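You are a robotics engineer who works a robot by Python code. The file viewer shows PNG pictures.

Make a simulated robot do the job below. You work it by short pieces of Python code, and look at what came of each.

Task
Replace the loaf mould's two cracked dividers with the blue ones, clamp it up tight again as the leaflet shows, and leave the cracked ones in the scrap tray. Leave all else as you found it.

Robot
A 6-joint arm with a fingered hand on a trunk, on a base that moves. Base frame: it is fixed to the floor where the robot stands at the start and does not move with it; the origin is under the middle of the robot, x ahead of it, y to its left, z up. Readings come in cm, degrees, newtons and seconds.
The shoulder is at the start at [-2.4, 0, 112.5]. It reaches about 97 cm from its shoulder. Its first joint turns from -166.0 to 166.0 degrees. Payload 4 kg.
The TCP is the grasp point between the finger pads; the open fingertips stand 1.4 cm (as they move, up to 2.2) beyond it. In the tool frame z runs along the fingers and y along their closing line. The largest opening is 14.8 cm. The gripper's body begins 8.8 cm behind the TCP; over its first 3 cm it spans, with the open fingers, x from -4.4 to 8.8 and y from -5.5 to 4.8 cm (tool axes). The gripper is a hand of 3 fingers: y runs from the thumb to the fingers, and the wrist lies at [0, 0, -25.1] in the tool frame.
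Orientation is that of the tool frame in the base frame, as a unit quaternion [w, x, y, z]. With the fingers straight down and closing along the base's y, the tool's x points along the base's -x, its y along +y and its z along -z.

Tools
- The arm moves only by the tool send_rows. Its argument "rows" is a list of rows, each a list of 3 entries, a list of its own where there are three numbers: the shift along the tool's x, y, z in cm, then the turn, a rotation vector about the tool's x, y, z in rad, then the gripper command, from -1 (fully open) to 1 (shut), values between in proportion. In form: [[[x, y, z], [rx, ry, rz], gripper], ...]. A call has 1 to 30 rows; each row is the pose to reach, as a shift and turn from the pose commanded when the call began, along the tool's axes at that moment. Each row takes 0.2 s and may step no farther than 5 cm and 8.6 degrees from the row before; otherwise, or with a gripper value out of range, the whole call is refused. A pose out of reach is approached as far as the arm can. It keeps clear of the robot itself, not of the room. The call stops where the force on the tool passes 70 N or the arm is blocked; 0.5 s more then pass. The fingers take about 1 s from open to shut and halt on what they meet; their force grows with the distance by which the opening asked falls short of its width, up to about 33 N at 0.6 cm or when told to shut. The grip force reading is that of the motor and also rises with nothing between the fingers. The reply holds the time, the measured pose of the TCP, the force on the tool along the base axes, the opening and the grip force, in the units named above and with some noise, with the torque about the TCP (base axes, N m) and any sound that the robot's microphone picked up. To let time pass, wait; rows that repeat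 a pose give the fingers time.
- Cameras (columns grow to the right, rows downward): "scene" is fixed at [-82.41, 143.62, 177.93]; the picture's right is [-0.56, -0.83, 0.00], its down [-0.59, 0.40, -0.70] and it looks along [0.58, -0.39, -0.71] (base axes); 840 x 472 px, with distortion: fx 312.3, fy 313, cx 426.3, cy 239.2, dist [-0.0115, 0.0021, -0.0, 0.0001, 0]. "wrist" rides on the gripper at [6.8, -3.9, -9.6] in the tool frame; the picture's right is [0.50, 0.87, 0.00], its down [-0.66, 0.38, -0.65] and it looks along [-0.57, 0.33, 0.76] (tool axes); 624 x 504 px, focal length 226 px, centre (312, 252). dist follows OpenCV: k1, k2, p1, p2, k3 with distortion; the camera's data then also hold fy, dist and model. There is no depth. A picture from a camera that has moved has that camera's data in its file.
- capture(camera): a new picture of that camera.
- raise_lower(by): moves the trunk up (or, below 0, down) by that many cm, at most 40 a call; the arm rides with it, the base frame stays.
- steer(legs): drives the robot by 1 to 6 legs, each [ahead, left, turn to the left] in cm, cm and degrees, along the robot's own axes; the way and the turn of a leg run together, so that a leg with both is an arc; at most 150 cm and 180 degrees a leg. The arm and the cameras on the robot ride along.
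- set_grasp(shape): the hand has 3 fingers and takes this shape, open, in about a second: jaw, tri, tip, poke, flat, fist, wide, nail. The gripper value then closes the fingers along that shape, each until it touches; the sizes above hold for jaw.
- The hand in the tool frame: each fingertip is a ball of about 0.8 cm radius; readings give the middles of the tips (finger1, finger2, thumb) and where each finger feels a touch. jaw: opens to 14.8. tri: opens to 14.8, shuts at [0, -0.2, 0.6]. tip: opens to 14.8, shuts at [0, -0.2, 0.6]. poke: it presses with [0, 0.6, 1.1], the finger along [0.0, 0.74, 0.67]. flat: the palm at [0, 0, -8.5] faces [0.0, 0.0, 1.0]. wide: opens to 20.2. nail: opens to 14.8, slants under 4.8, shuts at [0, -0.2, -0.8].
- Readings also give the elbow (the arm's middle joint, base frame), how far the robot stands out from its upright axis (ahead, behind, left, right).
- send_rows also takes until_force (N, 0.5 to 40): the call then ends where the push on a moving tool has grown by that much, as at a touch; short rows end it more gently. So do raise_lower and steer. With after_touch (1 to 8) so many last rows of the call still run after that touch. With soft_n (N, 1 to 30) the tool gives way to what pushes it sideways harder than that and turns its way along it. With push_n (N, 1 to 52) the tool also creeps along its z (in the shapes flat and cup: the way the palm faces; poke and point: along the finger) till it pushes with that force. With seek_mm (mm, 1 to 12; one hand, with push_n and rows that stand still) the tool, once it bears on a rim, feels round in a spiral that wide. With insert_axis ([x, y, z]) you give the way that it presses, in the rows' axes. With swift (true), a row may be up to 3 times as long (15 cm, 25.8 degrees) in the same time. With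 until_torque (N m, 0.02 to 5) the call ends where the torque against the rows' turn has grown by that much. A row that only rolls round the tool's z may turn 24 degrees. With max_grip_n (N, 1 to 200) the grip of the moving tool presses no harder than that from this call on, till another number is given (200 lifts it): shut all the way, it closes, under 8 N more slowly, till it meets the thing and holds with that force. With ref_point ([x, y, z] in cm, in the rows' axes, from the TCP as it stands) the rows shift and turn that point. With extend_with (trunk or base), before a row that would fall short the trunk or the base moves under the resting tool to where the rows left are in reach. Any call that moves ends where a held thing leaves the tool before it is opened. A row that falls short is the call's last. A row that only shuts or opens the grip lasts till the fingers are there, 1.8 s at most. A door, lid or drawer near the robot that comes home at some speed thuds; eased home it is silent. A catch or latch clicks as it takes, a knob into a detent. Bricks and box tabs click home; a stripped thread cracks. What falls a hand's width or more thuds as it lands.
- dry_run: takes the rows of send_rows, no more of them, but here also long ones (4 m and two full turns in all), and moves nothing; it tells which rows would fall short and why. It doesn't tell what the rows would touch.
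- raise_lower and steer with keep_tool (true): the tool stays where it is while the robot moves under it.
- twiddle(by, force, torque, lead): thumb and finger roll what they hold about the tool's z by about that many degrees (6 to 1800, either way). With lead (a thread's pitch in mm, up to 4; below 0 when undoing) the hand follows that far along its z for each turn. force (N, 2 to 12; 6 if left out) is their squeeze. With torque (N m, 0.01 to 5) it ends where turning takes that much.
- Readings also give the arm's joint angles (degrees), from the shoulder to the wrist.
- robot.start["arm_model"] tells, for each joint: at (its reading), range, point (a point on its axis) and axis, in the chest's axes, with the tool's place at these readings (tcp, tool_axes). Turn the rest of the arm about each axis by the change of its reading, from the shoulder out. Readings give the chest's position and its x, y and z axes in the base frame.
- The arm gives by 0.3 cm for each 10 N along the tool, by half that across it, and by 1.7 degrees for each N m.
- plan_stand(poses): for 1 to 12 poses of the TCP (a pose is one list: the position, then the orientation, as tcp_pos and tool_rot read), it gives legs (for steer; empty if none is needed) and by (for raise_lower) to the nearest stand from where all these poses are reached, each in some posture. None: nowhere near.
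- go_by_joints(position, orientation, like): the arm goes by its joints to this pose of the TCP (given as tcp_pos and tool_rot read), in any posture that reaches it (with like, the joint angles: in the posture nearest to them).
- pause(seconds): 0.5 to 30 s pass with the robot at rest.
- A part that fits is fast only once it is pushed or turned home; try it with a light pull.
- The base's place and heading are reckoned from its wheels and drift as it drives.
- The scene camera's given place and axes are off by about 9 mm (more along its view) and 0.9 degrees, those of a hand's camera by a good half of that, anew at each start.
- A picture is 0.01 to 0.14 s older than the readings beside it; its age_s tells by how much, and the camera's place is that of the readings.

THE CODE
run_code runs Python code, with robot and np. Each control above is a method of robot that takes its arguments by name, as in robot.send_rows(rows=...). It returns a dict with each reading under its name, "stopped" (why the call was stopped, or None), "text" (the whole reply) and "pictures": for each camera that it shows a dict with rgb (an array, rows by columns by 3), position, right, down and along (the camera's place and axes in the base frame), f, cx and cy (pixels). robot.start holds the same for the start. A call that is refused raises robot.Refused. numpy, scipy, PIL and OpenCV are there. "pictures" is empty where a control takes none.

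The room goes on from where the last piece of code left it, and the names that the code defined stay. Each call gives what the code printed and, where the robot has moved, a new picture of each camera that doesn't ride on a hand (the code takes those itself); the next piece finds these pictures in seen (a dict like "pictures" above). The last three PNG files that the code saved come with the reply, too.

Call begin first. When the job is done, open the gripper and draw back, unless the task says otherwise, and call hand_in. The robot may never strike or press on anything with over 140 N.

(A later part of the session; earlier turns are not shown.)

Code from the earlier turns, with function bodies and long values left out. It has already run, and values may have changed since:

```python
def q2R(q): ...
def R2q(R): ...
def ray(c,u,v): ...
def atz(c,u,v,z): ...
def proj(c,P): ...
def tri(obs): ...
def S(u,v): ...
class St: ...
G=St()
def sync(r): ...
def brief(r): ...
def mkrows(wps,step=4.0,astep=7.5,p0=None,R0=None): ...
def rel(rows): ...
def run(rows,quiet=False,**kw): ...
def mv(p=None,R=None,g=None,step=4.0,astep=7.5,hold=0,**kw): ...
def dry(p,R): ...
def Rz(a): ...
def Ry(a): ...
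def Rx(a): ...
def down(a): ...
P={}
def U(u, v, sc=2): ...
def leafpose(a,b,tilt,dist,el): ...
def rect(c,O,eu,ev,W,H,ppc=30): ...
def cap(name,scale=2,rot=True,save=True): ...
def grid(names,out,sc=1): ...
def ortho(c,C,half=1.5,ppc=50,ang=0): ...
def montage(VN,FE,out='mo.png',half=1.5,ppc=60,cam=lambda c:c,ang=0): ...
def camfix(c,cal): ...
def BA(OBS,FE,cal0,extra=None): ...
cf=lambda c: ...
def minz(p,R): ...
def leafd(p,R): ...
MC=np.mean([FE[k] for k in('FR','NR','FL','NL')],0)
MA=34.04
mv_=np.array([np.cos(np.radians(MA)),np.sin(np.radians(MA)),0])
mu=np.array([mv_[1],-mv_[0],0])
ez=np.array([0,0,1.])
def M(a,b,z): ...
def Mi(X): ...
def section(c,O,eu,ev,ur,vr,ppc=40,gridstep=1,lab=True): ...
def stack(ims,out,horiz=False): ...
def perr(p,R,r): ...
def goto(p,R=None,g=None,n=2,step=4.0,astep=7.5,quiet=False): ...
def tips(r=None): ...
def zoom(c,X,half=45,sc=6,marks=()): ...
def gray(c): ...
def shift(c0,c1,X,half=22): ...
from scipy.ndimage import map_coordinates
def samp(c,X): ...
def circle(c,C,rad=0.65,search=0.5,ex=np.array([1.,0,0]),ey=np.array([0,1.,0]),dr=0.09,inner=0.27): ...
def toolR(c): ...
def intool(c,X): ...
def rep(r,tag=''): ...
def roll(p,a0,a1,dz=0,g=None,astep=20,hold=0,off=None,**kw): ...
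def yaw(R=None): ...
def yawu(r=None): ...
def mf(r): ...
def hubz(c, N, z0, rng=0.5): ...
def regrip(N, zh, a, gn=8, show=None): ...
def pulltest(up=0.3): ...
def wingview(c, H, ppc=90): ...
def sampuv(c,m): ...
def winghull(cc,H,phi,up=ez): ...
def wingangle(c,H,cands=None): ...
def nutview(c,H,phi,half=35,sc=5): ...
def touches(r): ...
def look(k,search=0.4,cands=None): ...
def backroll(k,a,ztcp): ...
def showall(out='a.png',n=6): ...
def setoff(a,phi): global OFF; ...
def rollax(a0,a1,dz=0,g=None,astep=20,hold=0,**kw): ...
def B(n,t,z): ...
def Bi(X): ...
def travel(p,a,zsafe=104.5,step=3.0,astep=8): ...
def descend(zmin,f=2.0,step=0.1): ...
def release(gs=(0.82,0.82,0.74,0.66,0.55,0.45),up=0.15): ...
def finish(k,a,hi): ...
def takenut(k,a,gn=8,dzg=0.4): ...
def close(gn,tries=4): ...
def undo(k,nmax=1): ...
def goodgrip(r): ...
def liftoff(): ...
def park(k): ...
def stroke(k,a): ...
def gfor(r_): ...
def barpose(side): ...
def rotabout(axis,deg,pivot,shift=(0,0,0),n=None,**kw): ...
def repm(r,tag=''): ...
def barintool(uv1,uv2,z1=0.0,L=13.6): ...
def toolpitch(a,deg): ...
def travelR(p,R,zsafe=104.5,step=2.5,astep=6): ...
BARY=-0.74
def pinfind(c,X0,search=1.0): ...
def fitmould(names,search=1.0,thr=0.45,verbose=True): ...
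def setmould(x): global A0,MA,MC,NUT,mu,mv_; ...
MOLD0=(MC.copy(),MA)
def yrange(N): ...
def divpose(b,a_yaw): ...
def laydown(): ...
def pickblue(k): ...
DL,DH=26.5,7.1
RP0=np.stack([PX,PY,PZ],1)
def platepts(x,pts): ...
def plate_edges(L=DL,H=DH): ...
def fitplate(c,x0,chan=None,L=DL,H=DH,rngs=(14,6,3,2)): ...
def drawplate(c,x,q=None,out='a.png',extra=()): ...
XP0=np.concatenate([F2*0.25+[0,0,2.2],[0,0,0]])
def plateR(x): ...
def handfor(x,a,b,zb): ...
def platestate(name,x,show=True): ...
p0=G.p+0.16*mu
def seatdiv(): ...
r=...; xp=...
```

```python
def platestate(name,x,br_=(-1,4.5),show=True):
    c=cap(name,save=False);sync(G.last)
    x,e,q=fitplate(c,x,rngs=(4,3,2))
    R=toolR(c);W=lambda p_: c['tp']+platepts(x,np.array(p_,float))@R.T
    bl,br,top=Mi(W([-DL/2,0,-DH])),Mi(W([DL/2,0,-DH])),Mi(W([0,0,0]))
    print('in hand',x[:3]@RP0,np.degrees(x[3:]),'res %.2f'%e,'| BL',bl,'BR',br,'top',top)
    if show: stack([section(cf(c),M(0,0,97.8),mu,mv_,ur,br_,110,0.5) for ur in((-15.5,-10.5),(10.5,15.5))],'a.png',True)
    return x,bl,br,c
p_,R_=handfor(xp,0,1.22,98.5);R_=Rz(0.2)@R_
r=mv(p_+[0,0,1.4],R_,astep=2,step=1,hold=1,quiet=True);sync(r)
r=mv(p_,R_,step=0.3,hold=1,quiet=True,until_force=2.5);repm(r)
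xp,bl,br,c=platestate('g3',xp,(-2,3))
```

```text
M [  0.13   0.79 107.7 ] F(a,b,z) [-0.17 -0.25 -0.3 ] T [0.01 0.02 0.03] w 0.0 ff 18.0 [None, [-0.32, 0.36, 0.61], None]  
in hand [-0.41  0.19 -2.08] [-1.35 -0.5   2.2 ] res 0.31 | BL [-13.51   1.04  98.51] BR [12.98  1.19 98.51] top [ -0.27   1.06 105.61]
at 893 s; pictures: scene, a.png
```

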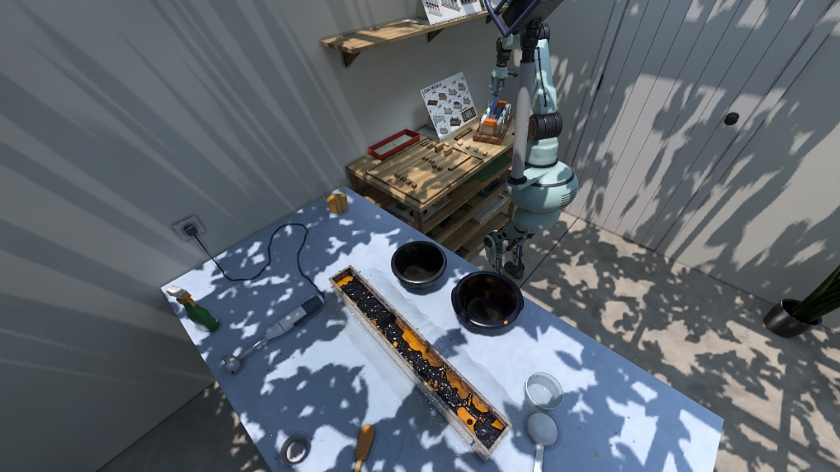

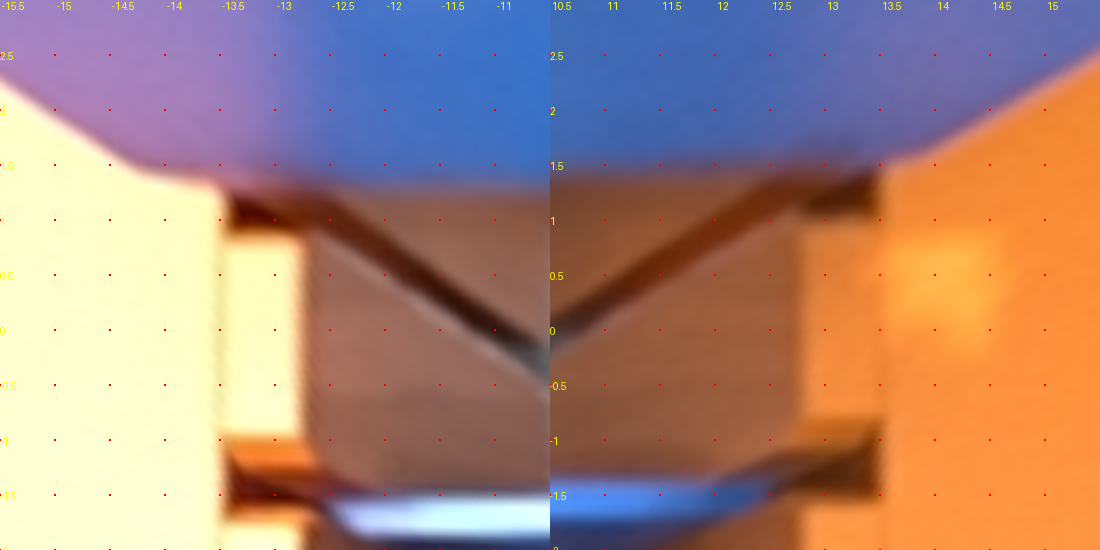

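```python
p0=G.p+0.25*mu+0.12*mv_
r=run(mkrows([(p0,G.R,1.0),(p0+[0,0,-2.2],G.R,1.0)],0.12)+[(p0+[0,0,-2.2],G.R,1.0)]*2,quiet=True,until_force=2);repm(r)
xp,bl,br,c=platestate('g5',xp,(-2,3))
```

```text
t 896.6 pos [53.65, 2.98, 106.38] F [-0.1, 0.4, -0.6] T [-0.06, -0.01, -0.03] w 0.0 ff 18.3 stop stopped in row 16: the force on the tool changed by as much as was asked; the commanded pose now lies on the row's line, as far along as the tool got
   | touch: [-, [-0.4, 0.26, 0.61], -]
 M [  0.43   0.93 106.38] F(a,b,z) [-0.39  0.14 -0.6 ] T [-0.03 -0.06 -0.03] w 0.0 ff 18.3 [None, [-0.4, 0.26, 0.61], None] stopped in row 16: the force on the tool changed by as much  
in hand [-0.26  0.21 -2.09] [-1.22 -2.37  2.49] res 0.37 | BL [-12.73   1.04  96.73] BR [13.76  1.35 97.6 ] top [  0.28   1.11 104.26]
at 897 s; pictures: scene, a.png
```

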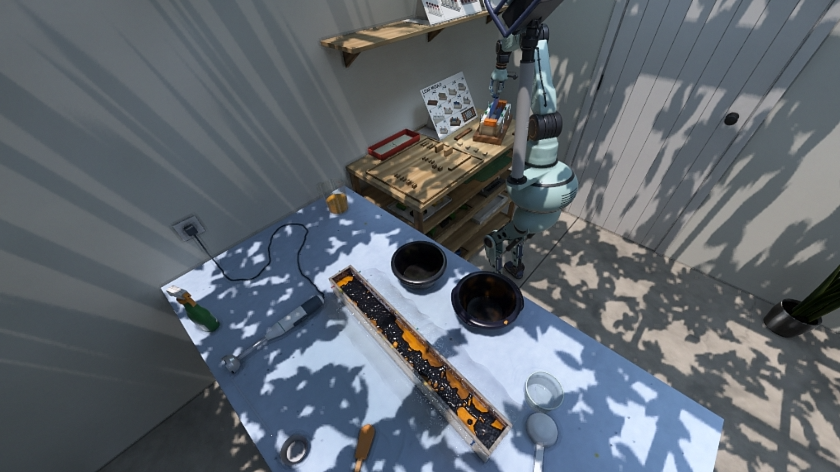

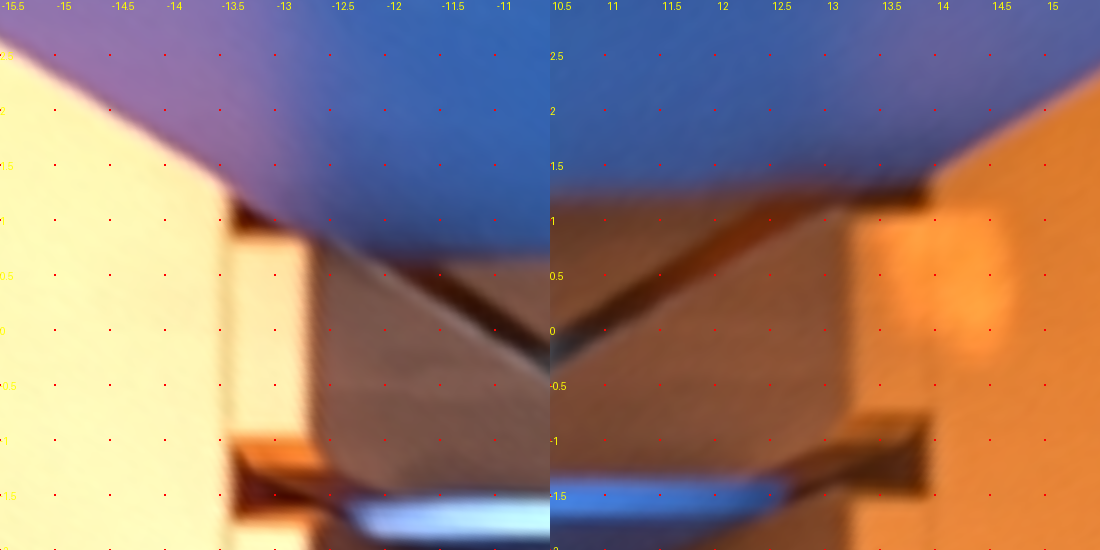

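```python
r=mv(G.p-0.25*mu+[0,0,0.4],step=0.1,hold=1,quiet=True);repm(r)
xp,bl,br,c=platestate('g6',xp,(-2,3));cap('g6');
```

```text
M [  0.23   0.92 106.81] F(a,b,z) [ 0.3  -0.81 -0.4 ] T [ 0.01 -0.01  0.  ] w 0.0 ff 17.8 [None, [-0.37, 0.32, 0.59], None]  
in hand [-0.87  0.13 -2.23] [-0.5  -3.02  1.22] res 0.28 | BL [-13.57   1.45  96.92] BR [12.9   1.12 98.11] top [ -0.66   1.14 104.61]
at 900 s; pictures: scene, a.png, g6.png
```

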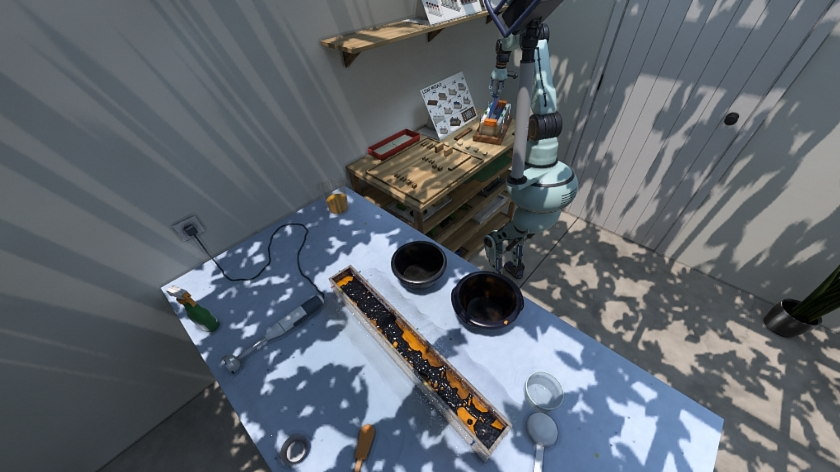

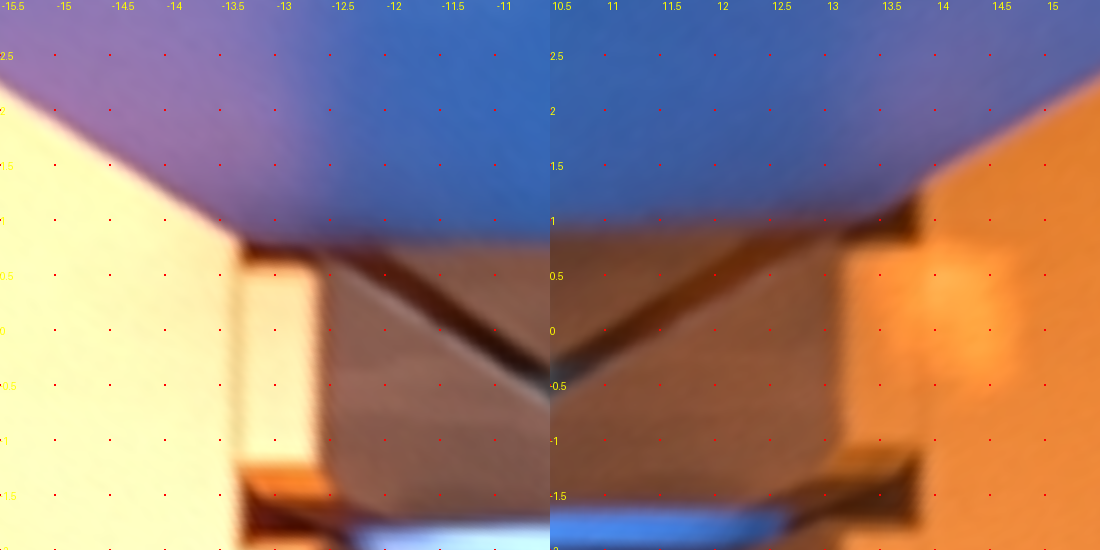

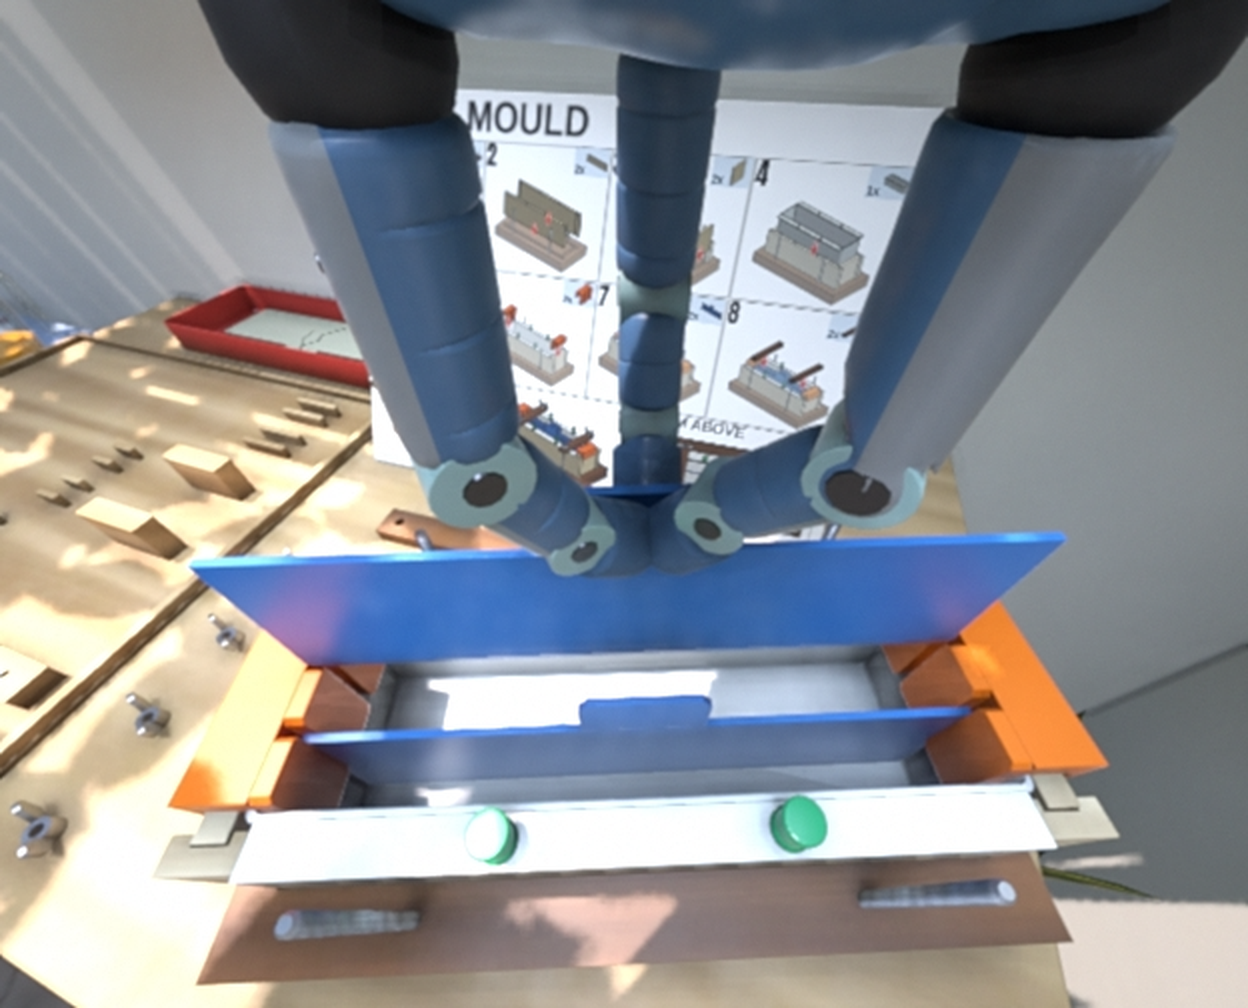

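```python
r=rotabout(mv_,2.0,M(-13.2,1.2,97.5),n=8,until_force=2);repm(r)
xp,bl,br,c=platestate('g7',np.concatenate([xp[:3]*0+RP0@[-0.35,0.2,-2.1],np.radians([-1.2,-2,2.3])]),(-2,3))
```

```text
M [  0.49   1.04 106.39] F(a,b,z) [-0.31 -0.18 -1.24] T [-0.01  0.03 -0.02] w 0.0 ff 17.9 [None, [-0.39, 0.23, 0.55], None]  
in hand [-0.23  0.18 -2.06] [-1.58 -0.28  2.18] res 0.36 | BL [-13.27   1.23  97.62] BR [13.22  1.35 96.82] top [  0.19   1.28 104.32]
at 902 s; pictures: scene, a.png
```

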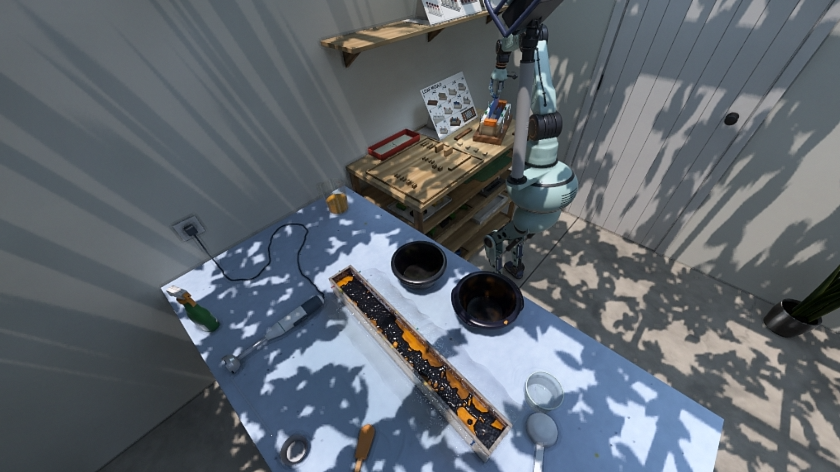

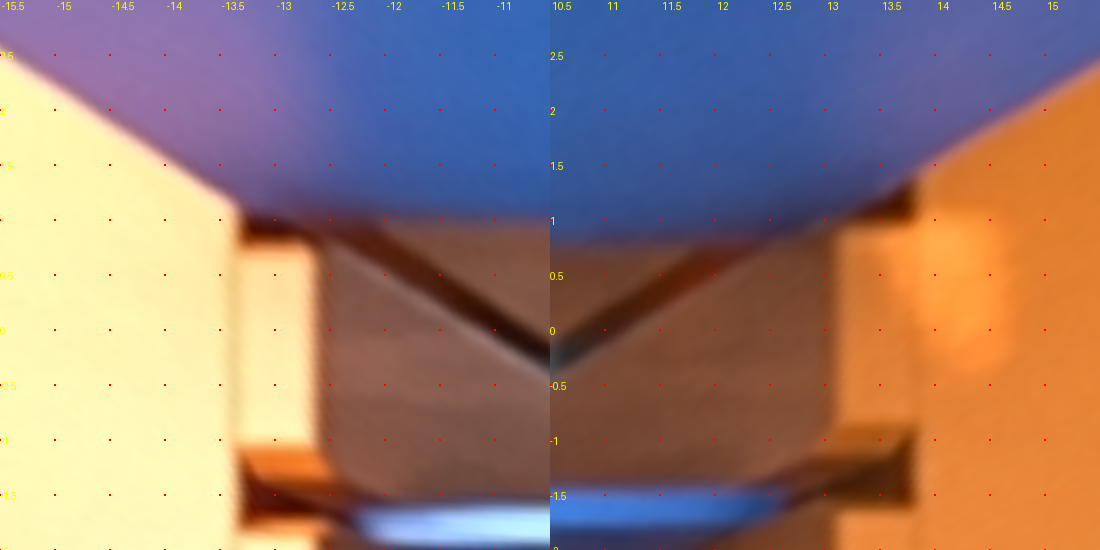

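```python
r=rotabout(mv_,-1.6,M(13.2,1.3,96.8),shift=0.12*mu,n=8,until_force=2);repm(r)
if not r['stopped']:
    r=mv(G.p+[0,0,-1.0],step=0.12,hold=2,soft_n=1,until_force=2.5,quiet=True);repm(r)
xp,bl,br,c=platestate('g8',xp,(-2,3));cap('g8');
```

```text
M [  0.47   0.87 105.88] F(a,b,z) [ 0.08  0.12 -0.5 ] T [-0.02 -0.01 -0.01] w 0.0 ff 18.4 [None, [-0.43, 0.31, 0.56], None]  
 M [  0.33   1.   105.13] F(a,b,z) [ 0.28  0.32 -0.81] T [-0.02  0.01 -0.01] w 0.0 ff 17.8 [None, [-0.44, 0.31, 0.63], None]  
in hand [-0.27  0.24 -2.14] [-2.39 -0.46  2.43] res 0.33 | BL [-13.26   1.07  96.02] BR [13.23  1.32 95.79] top [  0.04   1.31 103.  ]
at 908 s; pictures: scene, a.png, g8.png
```

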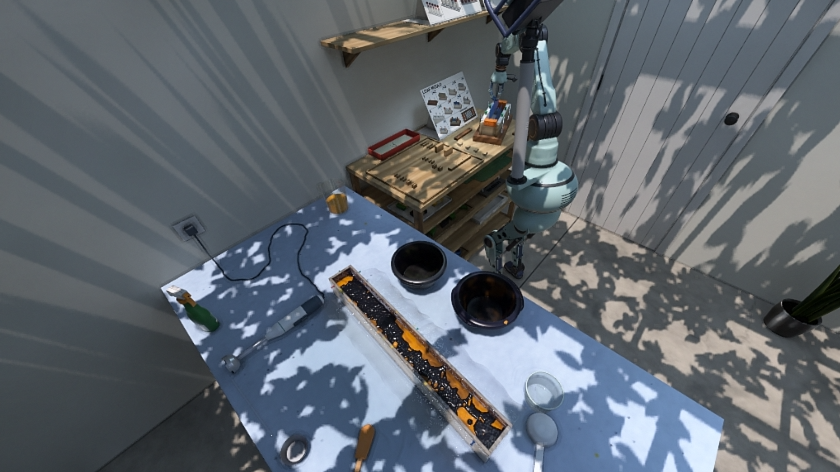

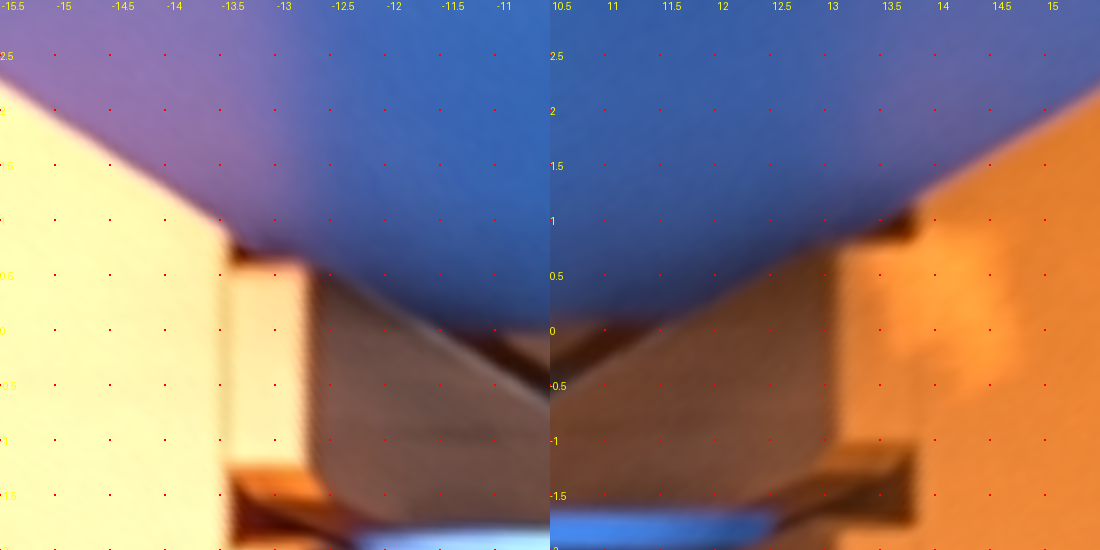

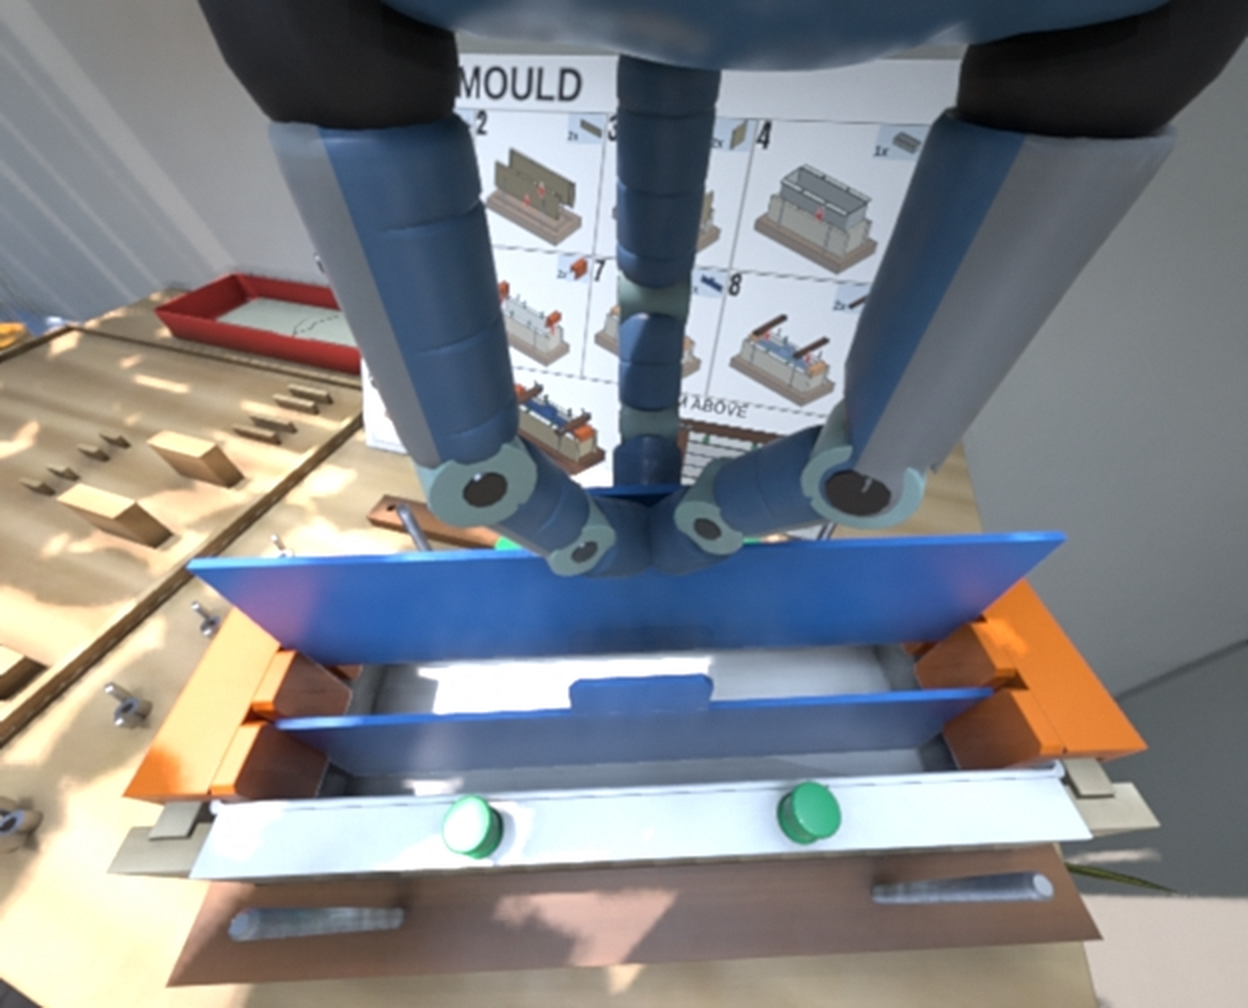

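```python
r=seatdiv()
r=mv(g=gfor(1.65),hold=2,quiet=True);repm(r)
r=mv(G.p+[0,0,4],step=0.6,quiet=True)
mv(g=-1,quiet=True)
r=travel(M(-8,0,103.5),MA-120,zsafe=104);c=cap('s2',save=False)
r=travel(M(8,-1,103.5),64-0,zsafe=104) if yrange(M(8,-1,0))[1]>64 else travel(M(8,-1,103.5),50,zsafe=104)
c=cap('s3',save=False);print(yawu())
r=travel(M(0,0,108),MA-30);cap('s4')
old=(MC.copy(),MA)
setmould([MOLD0[0][0],MOLD0[0][1],MOLD0[1]])
a1=stack([section(cf(P['s0']),M(0,0,97.8),mu,mv_,(-18,-8),(-5,5),60,0.5),section(cf(P['s1']),M(0,0,97.8),mu,mv_,(8,18),(-5,5),60,0.5)],None,True)
setmould([old[0][0],old[0][1],old[1]])
a2=stack([section(cf(P['s2']),M(0,0,97.8),mu,mv_,(-18,-8),(-5,5),60,0.5),section(cf(P['s3']),M(0,0,97.8),mu,mv_,(8,18),(-5,5),60,0.5)],None,True)
stack([a1,a2],'a.png')
```

```text
M [ 0.52  1.01 99.41] F(a,b,z) [ 0.28  1.14 -0.9 ] T [-0.02 -0.01 -0.03] w 0.0 ff 18.4 [None, [-0.42, 0.31, 0.65], None]  
t 915.9 pos [53.72, 2.91, 98.56] F [-0.4, 0.6, 0.4] T [-0.01, 0.0, -0.01] w 0.0 ff 17.9 stop stopped in row 12: the force on the tool changed by as much as was asked; the commanded pose now lies on the row's line, as far along as the tool got
   | touch: [-, [-0.5, 0.4, 0.55], -]
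 M [ 0.53  0.95 98.56] F(a,b,z) [-0.72  0.    0.4 ] T [-0.01 -0.01 -0.01] w 0.0 ff 17.9 [None, [-0.5, 0.4, 0.55], None] stopped in row 12: the force on the tool changed by as much  
 M [ 0.53  0.95 98.55] F(a,b,z) [-0.02 -0.19  0.2 ] T [0.01 0.   0.03] w 1.79 ff 0.0 None  
49.79822598570573
at 932 s; pictures: scene, s4.png, a.png
```

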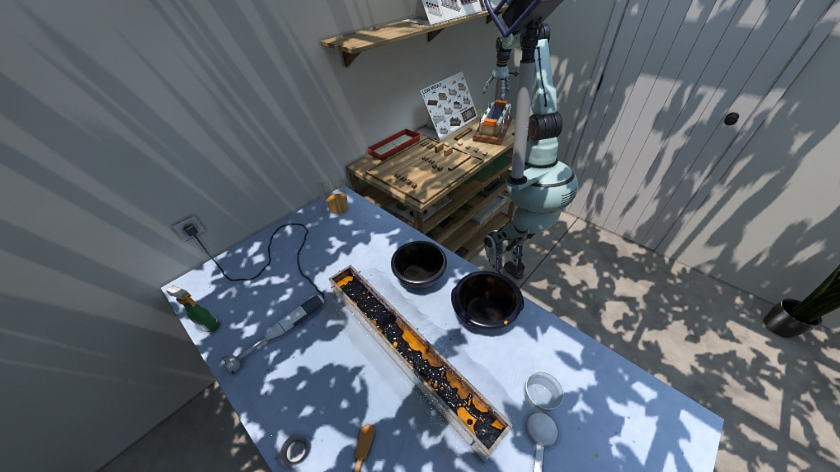

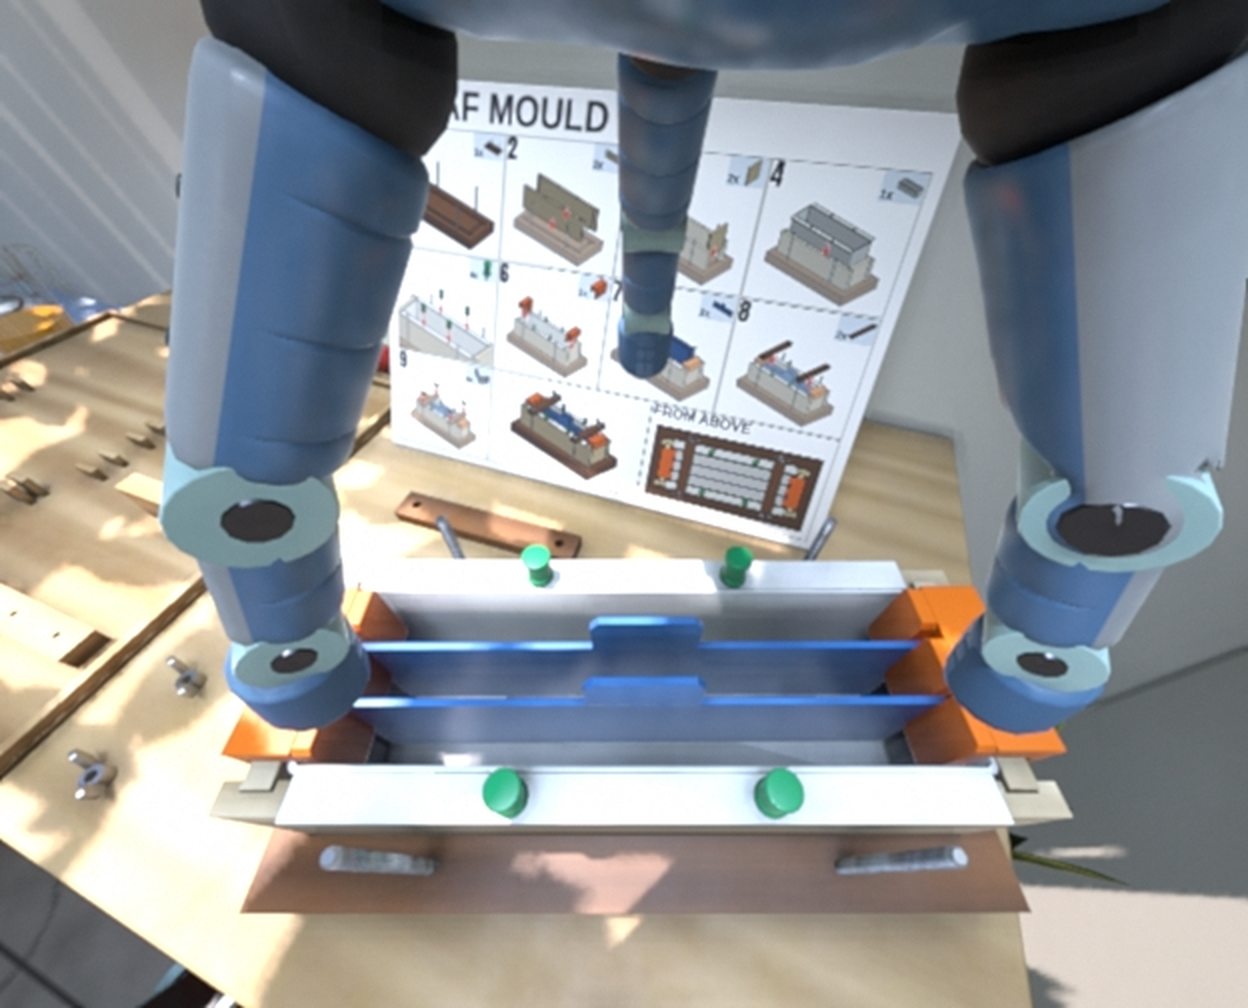

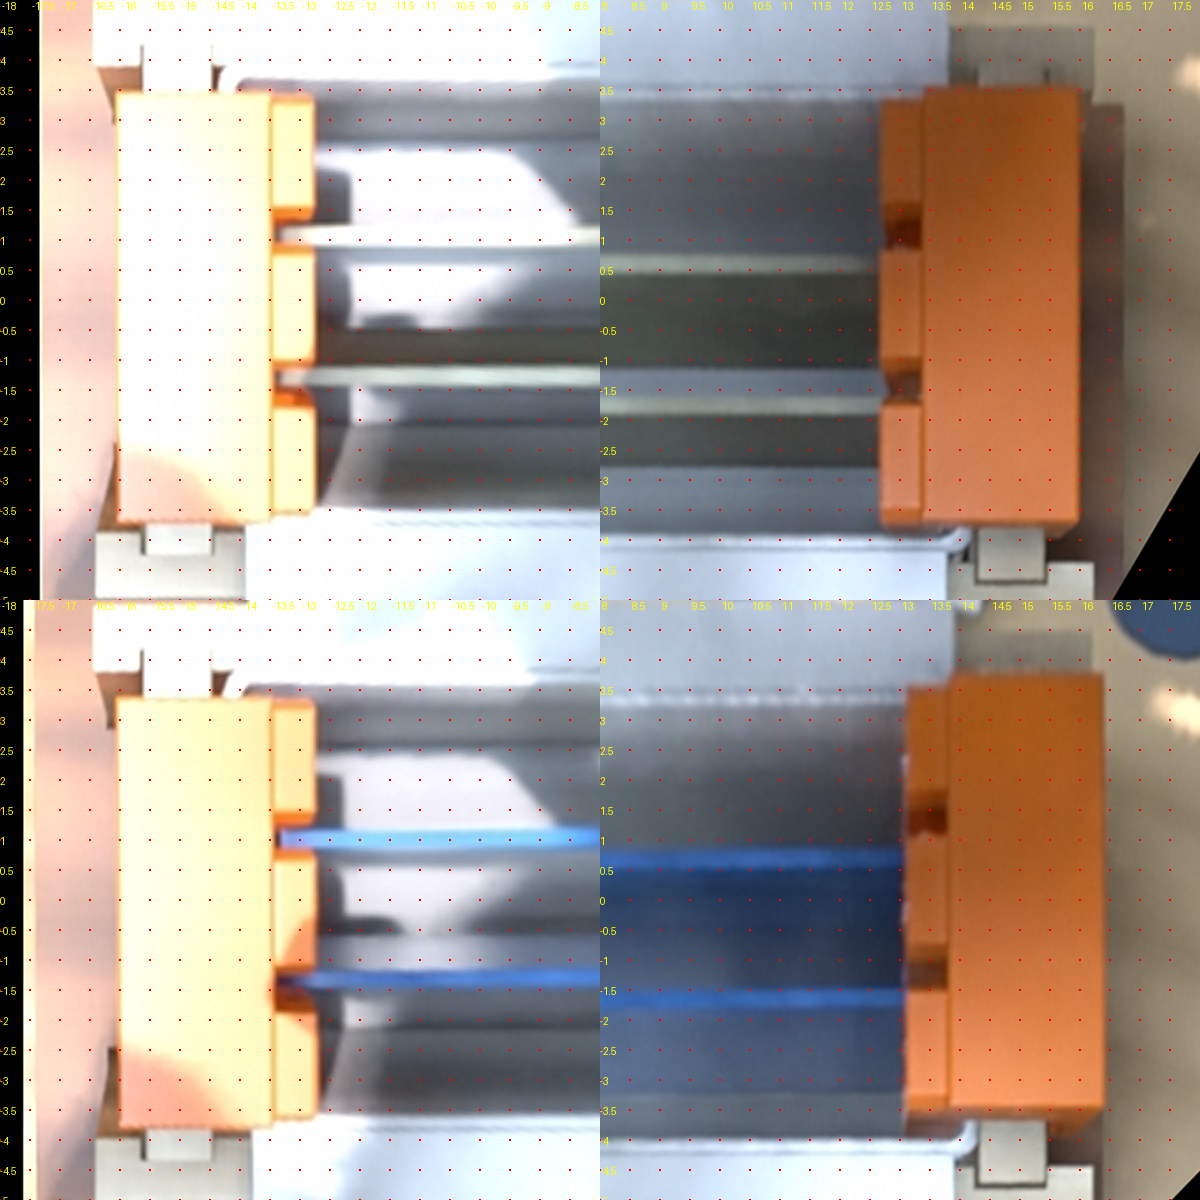

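```python
r=travel(M(12,-1,103),MA-30,zsafe=105);c=cap('s5',save=False)
Rs=Rz(MA)@Ry(-25)@down(-30)
ps=M(14.5,-5,104.5);print(minz(ps,Rs))
r=travelR(ps,Rs,zsafe=106);c=cap('s6')
r=travelR(M(-14.5,-5,104.5),Rs,zsafe=106);c=cap('s7',save=False)
stack([stack([section(cf(P['s7']),M(0,-3.6,0),mu,ez,(-18,-11),(93,100),80,0.5),section(cf(P['s6']),M(0,-3.6,0),mu,ez,(11,18),(93,100),80,0.5)],None,True),
 stack([section(cf(P['e1']),M(0,-3.6,0),mu,ez,(11,18),(93,100),80,0.5),section(cf(P['s5']),M(0,-3.6,0),mu,ez,(11,18),(93,100),80,0.5)],None,True)],'a.png')
```

```text
102.22348045464115
at 941 s; pictures: scene, s6.png, a.png
```

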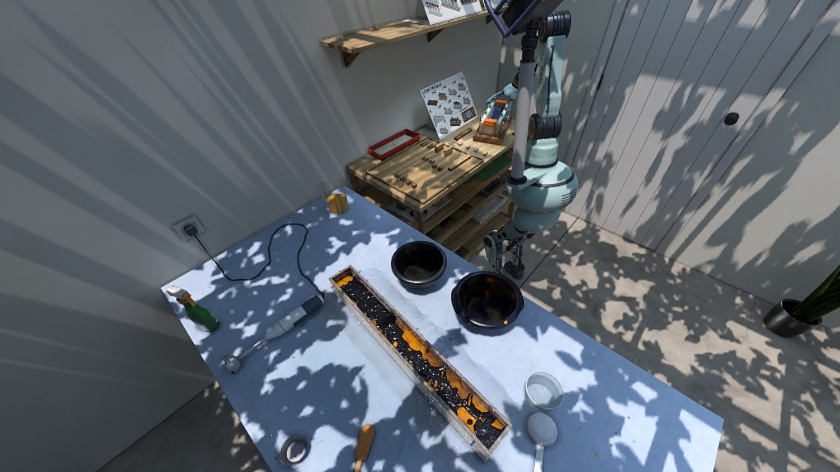

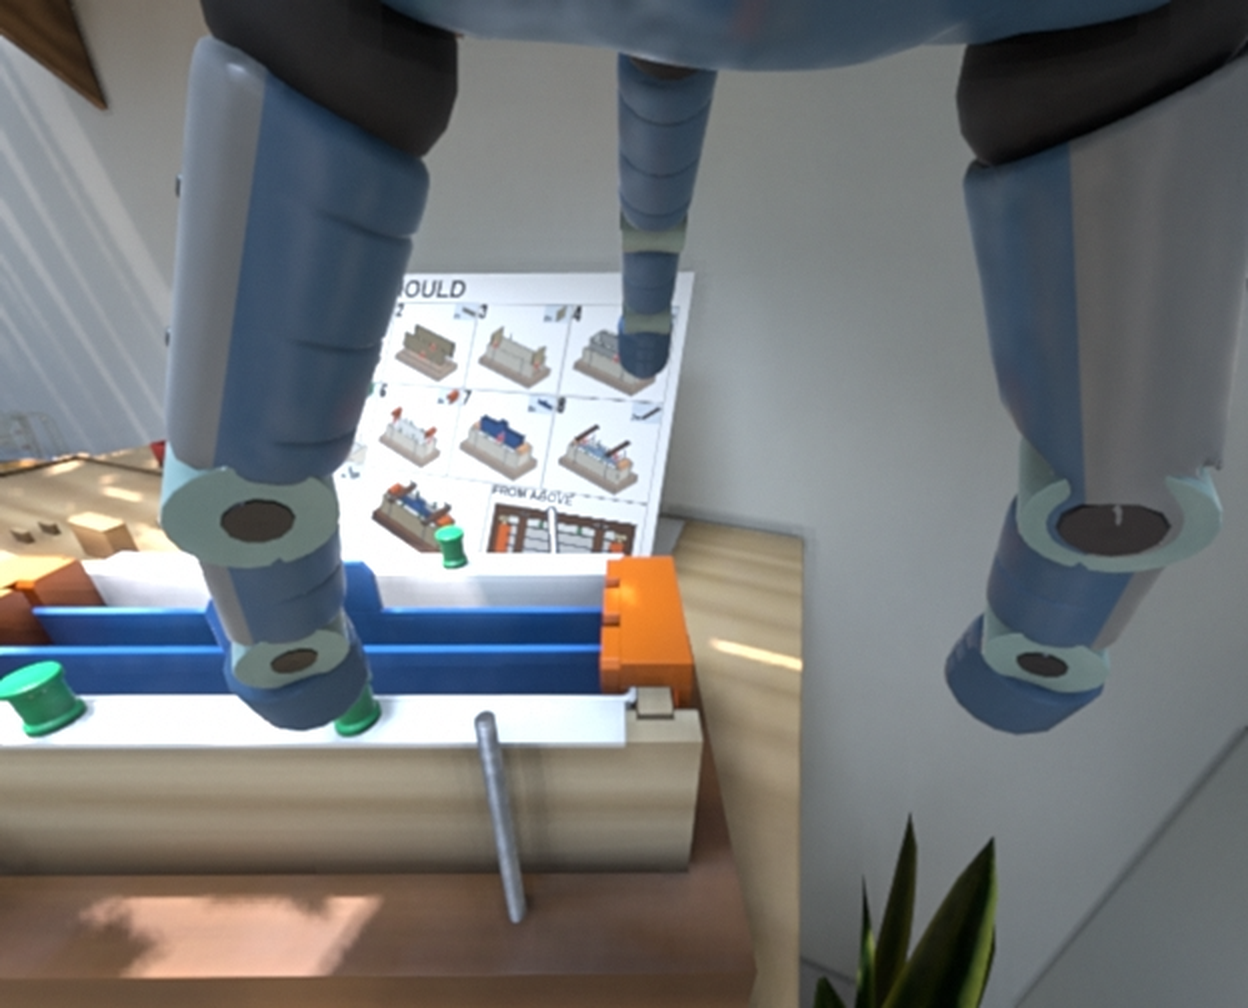

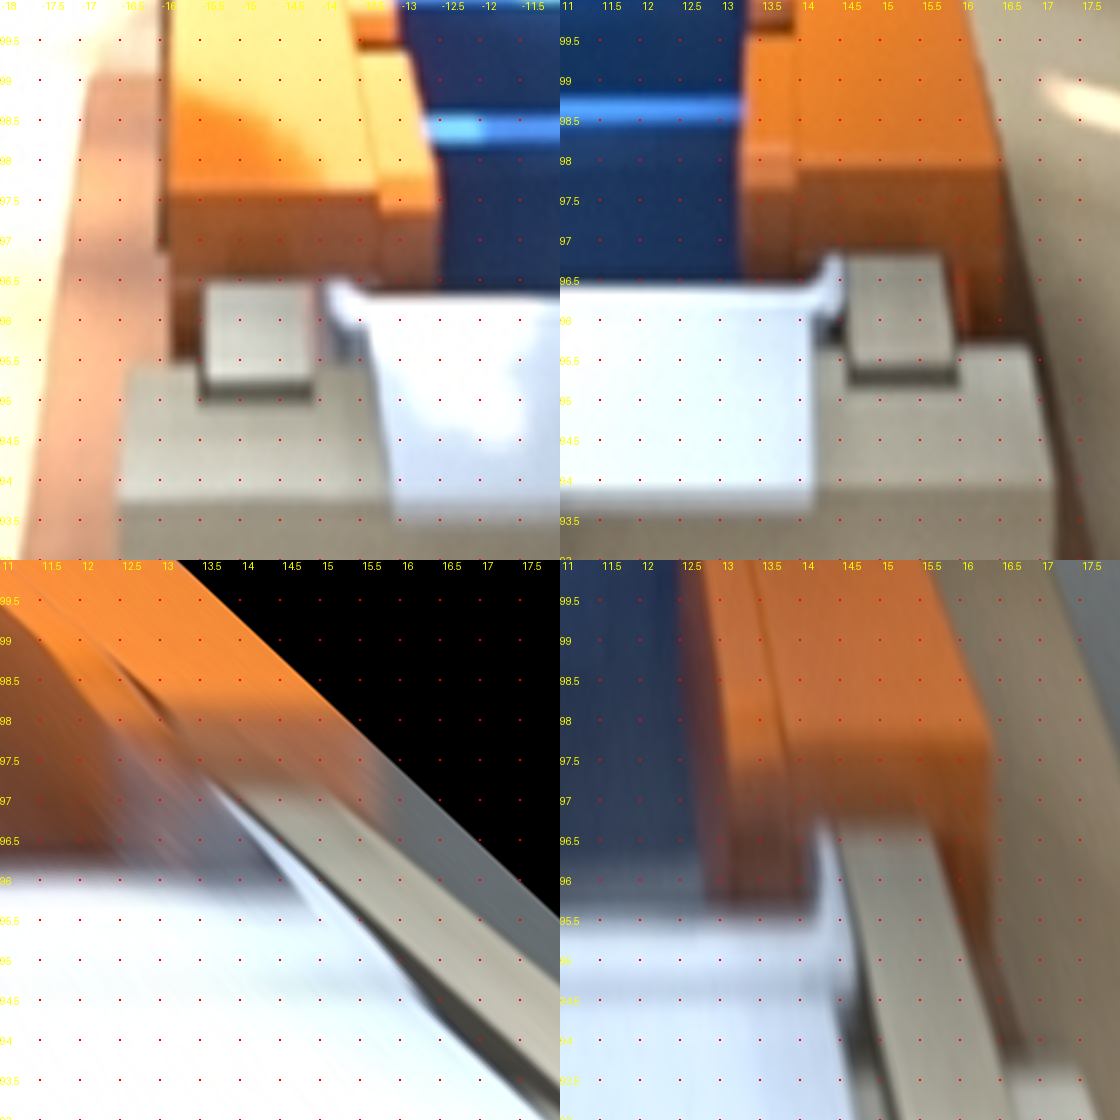

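```python
travelR(M(0,-2,107),down(MA-30),zsafe=106)
mv(g=gfor(4.0),quiet=True)
r=travel(M(13.75,0,100.5),MA,zsafe=105);print(tips(r));sync(r)
r=mv(M(13.75,0,99.6),down(MA),hold=1,quiet=True);sync(r);repm(r)
r=mv(M(13.75,0,98.15),down(MA),step=0.2,until_force=2,quiet=True);repm(r)
c=cap('s8');sync(G.last)
ims=[section(cf(c),M(0,0,97.8),mu,mv_,(10,18),(-6,2),60,0.5)]
r=mv(G.p-0.9*mu,step=0.06,until_force=2,quiet=True);repm(r)
c=cap('s9',save=False);repm(G.last)
ims.append(section(cf(c),M(0,0,97.8),mu,mv_,(10,18),(-6,2),60,0.5));stack(ims,'a.png',True)
```

```text
('r', array([4.09, 4.03, 4.02]), 'z', array([0.6 , 0.59, 0.6 ]))
 M [13.73  0.   99.6 ] F(a,b,z) [ 1.16 -0.06 -0.1 ] T [-0.02  0.03  0.02] w 6.39 ff 0.0 None  
 M [13.78 -0.02 98.22] F(a,b,z) [0.03 0.58 0.1 ] T [ 0.02  0.01 -0.02] w 6.39 ff 0.0 None  
 M [12.95 -0.09 98.19] F(a,b,z) [1.03 0.63 0.8 ] T [ 0.   -0.01  0.04] w 6.43 ff 0.1 [None, None, [0.02, -3.29, 0.56]]  
 M [12.96 -0.09 98.21] F(a,b,z) [ 0.52  0.07 -0.23] T [-0.01  0.01 -0.01] w 6.43 ff 0.0 [None, None, [0.01, -3.32, 0.61]]
at 954 s; pictures: scene, s8.png, a.png
```

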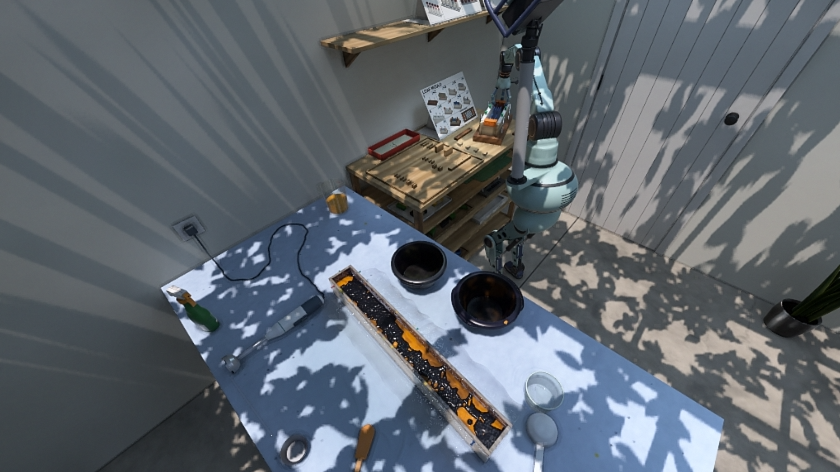

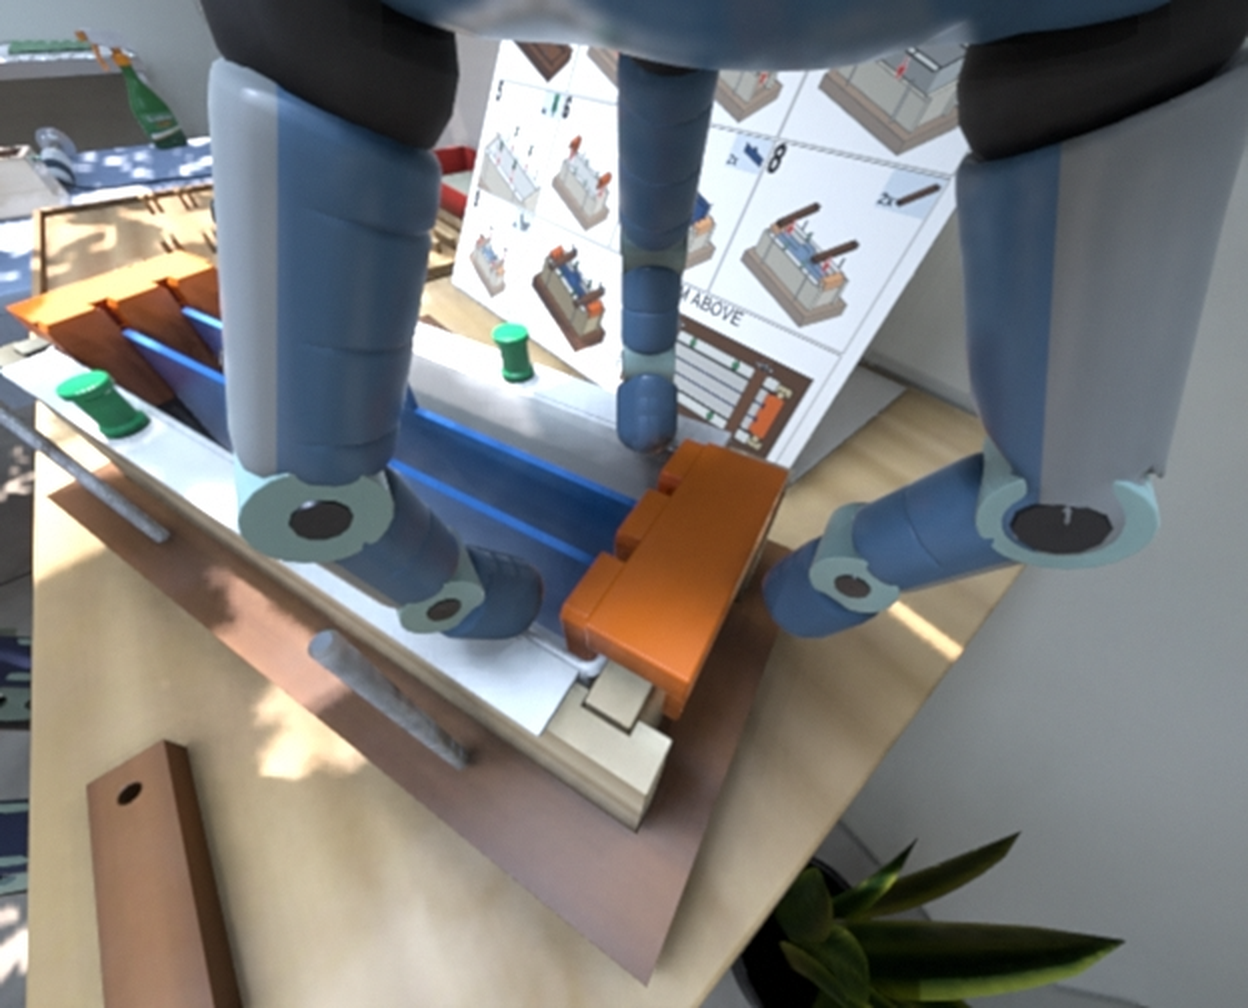

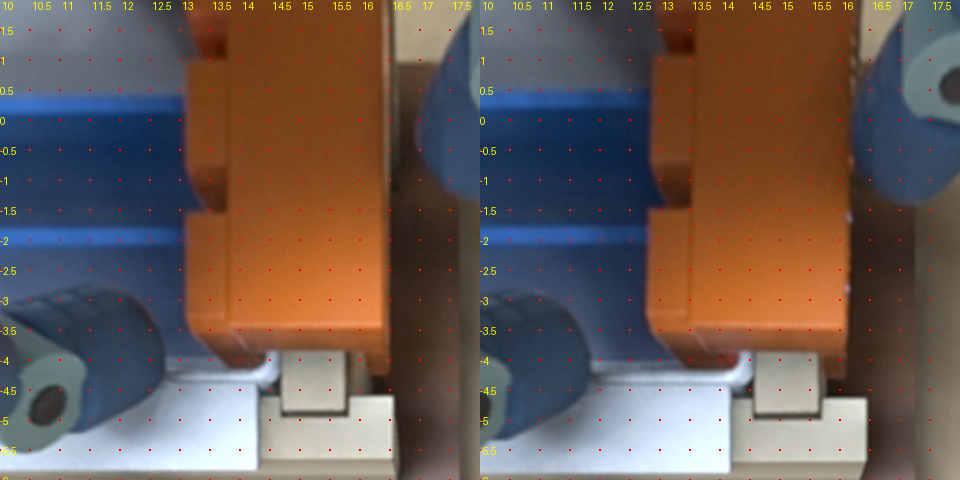

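```python
r=mv(G.p+0.35*mu,hold=1,quiet=True);r=mv(G.p+[0,0,3],step=0.6,quiet=True)
def holefind(c,X,search=0.8,rad=0.4):
    cc=cf(c);g_=np.log(gray(c)+8);th=np.linspace(0,2*np.pi,32,endpoint=False);E=np.stack([np.cos(th),np.sin(th),0*th],1)
    def S_(X):
        m=proj(cc,X);return map_coordinates(g_,[m[...,1],m[...,0]],order=1,mode='nearest')
    best=np.zeros(3)
    for R_,st in((search,0.05),(0.06,0.01)):
        t=np.arange(-R_,R_+1e-6,st);D=best+np.stack(np.meshgrid(t,t,[0]),-1).reshape(-1,3);C=(np.array(X)+D)[:,None]
        d=S_(C+E*(rad+0.12))-S_(C+E*(rad-0.12));sc=(np.sign(d)*np.sqrt(abs(d))).mean(1);best=D[sc.argmax()]
    return np.array(X)+best,sc.max()
DRIFT=np.array([0.22,0.3,0])
def lookbar(C,ang,name,zt=86.45,search=0.9):
    c=cap(name);sync(G.last);d=Rz(ang)[:,0]
    hs=[holefind(c,np.array([C[0],C[1],zt])+s_*6.8*d,search) for s_ in(1,-1)]
    stack([zoom(c,h[0],half=25,sc=7,marks=[h[0]]) for h in hs],'a.png',True)
    v=hs[0][0]-hs[1][0];print('holes',hs,'len',np.linalg.norm(v))
    return (hs[0][0]+hs[1][0])/2,np.degrees(np.arctan2(v[1],v[0]))
C1=B(62.5,6,0)+DRIFT
mv(g=gfor(3.9),quiet=True)
r=travel(C1-down(-75)@[0,BARY,0]+[0,0,91.5],-75,zsafe=105);rep(r)
C1,ang1=lookbar(C1,105,'h0');print(Bi(C1),ang1)
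```

```text
pos [59.45, 22.61, 91.28] yaw -74.7 F [0.3, -0.7, 0.5] T [0.0, -0.03, 0.0] w 6.27 ff 0.0 touch None  
holes [(array([57.17, 28.72, 86.45]), np.float32(0.8364306)), (array([61.  , 15.73, 86.45]), np.float32(0.96310973))] len 13.539571072122076
[62.82  6.18 86.45] 106.4315726171183
at 961 s; pictures: scene, h0.png, a.png
```

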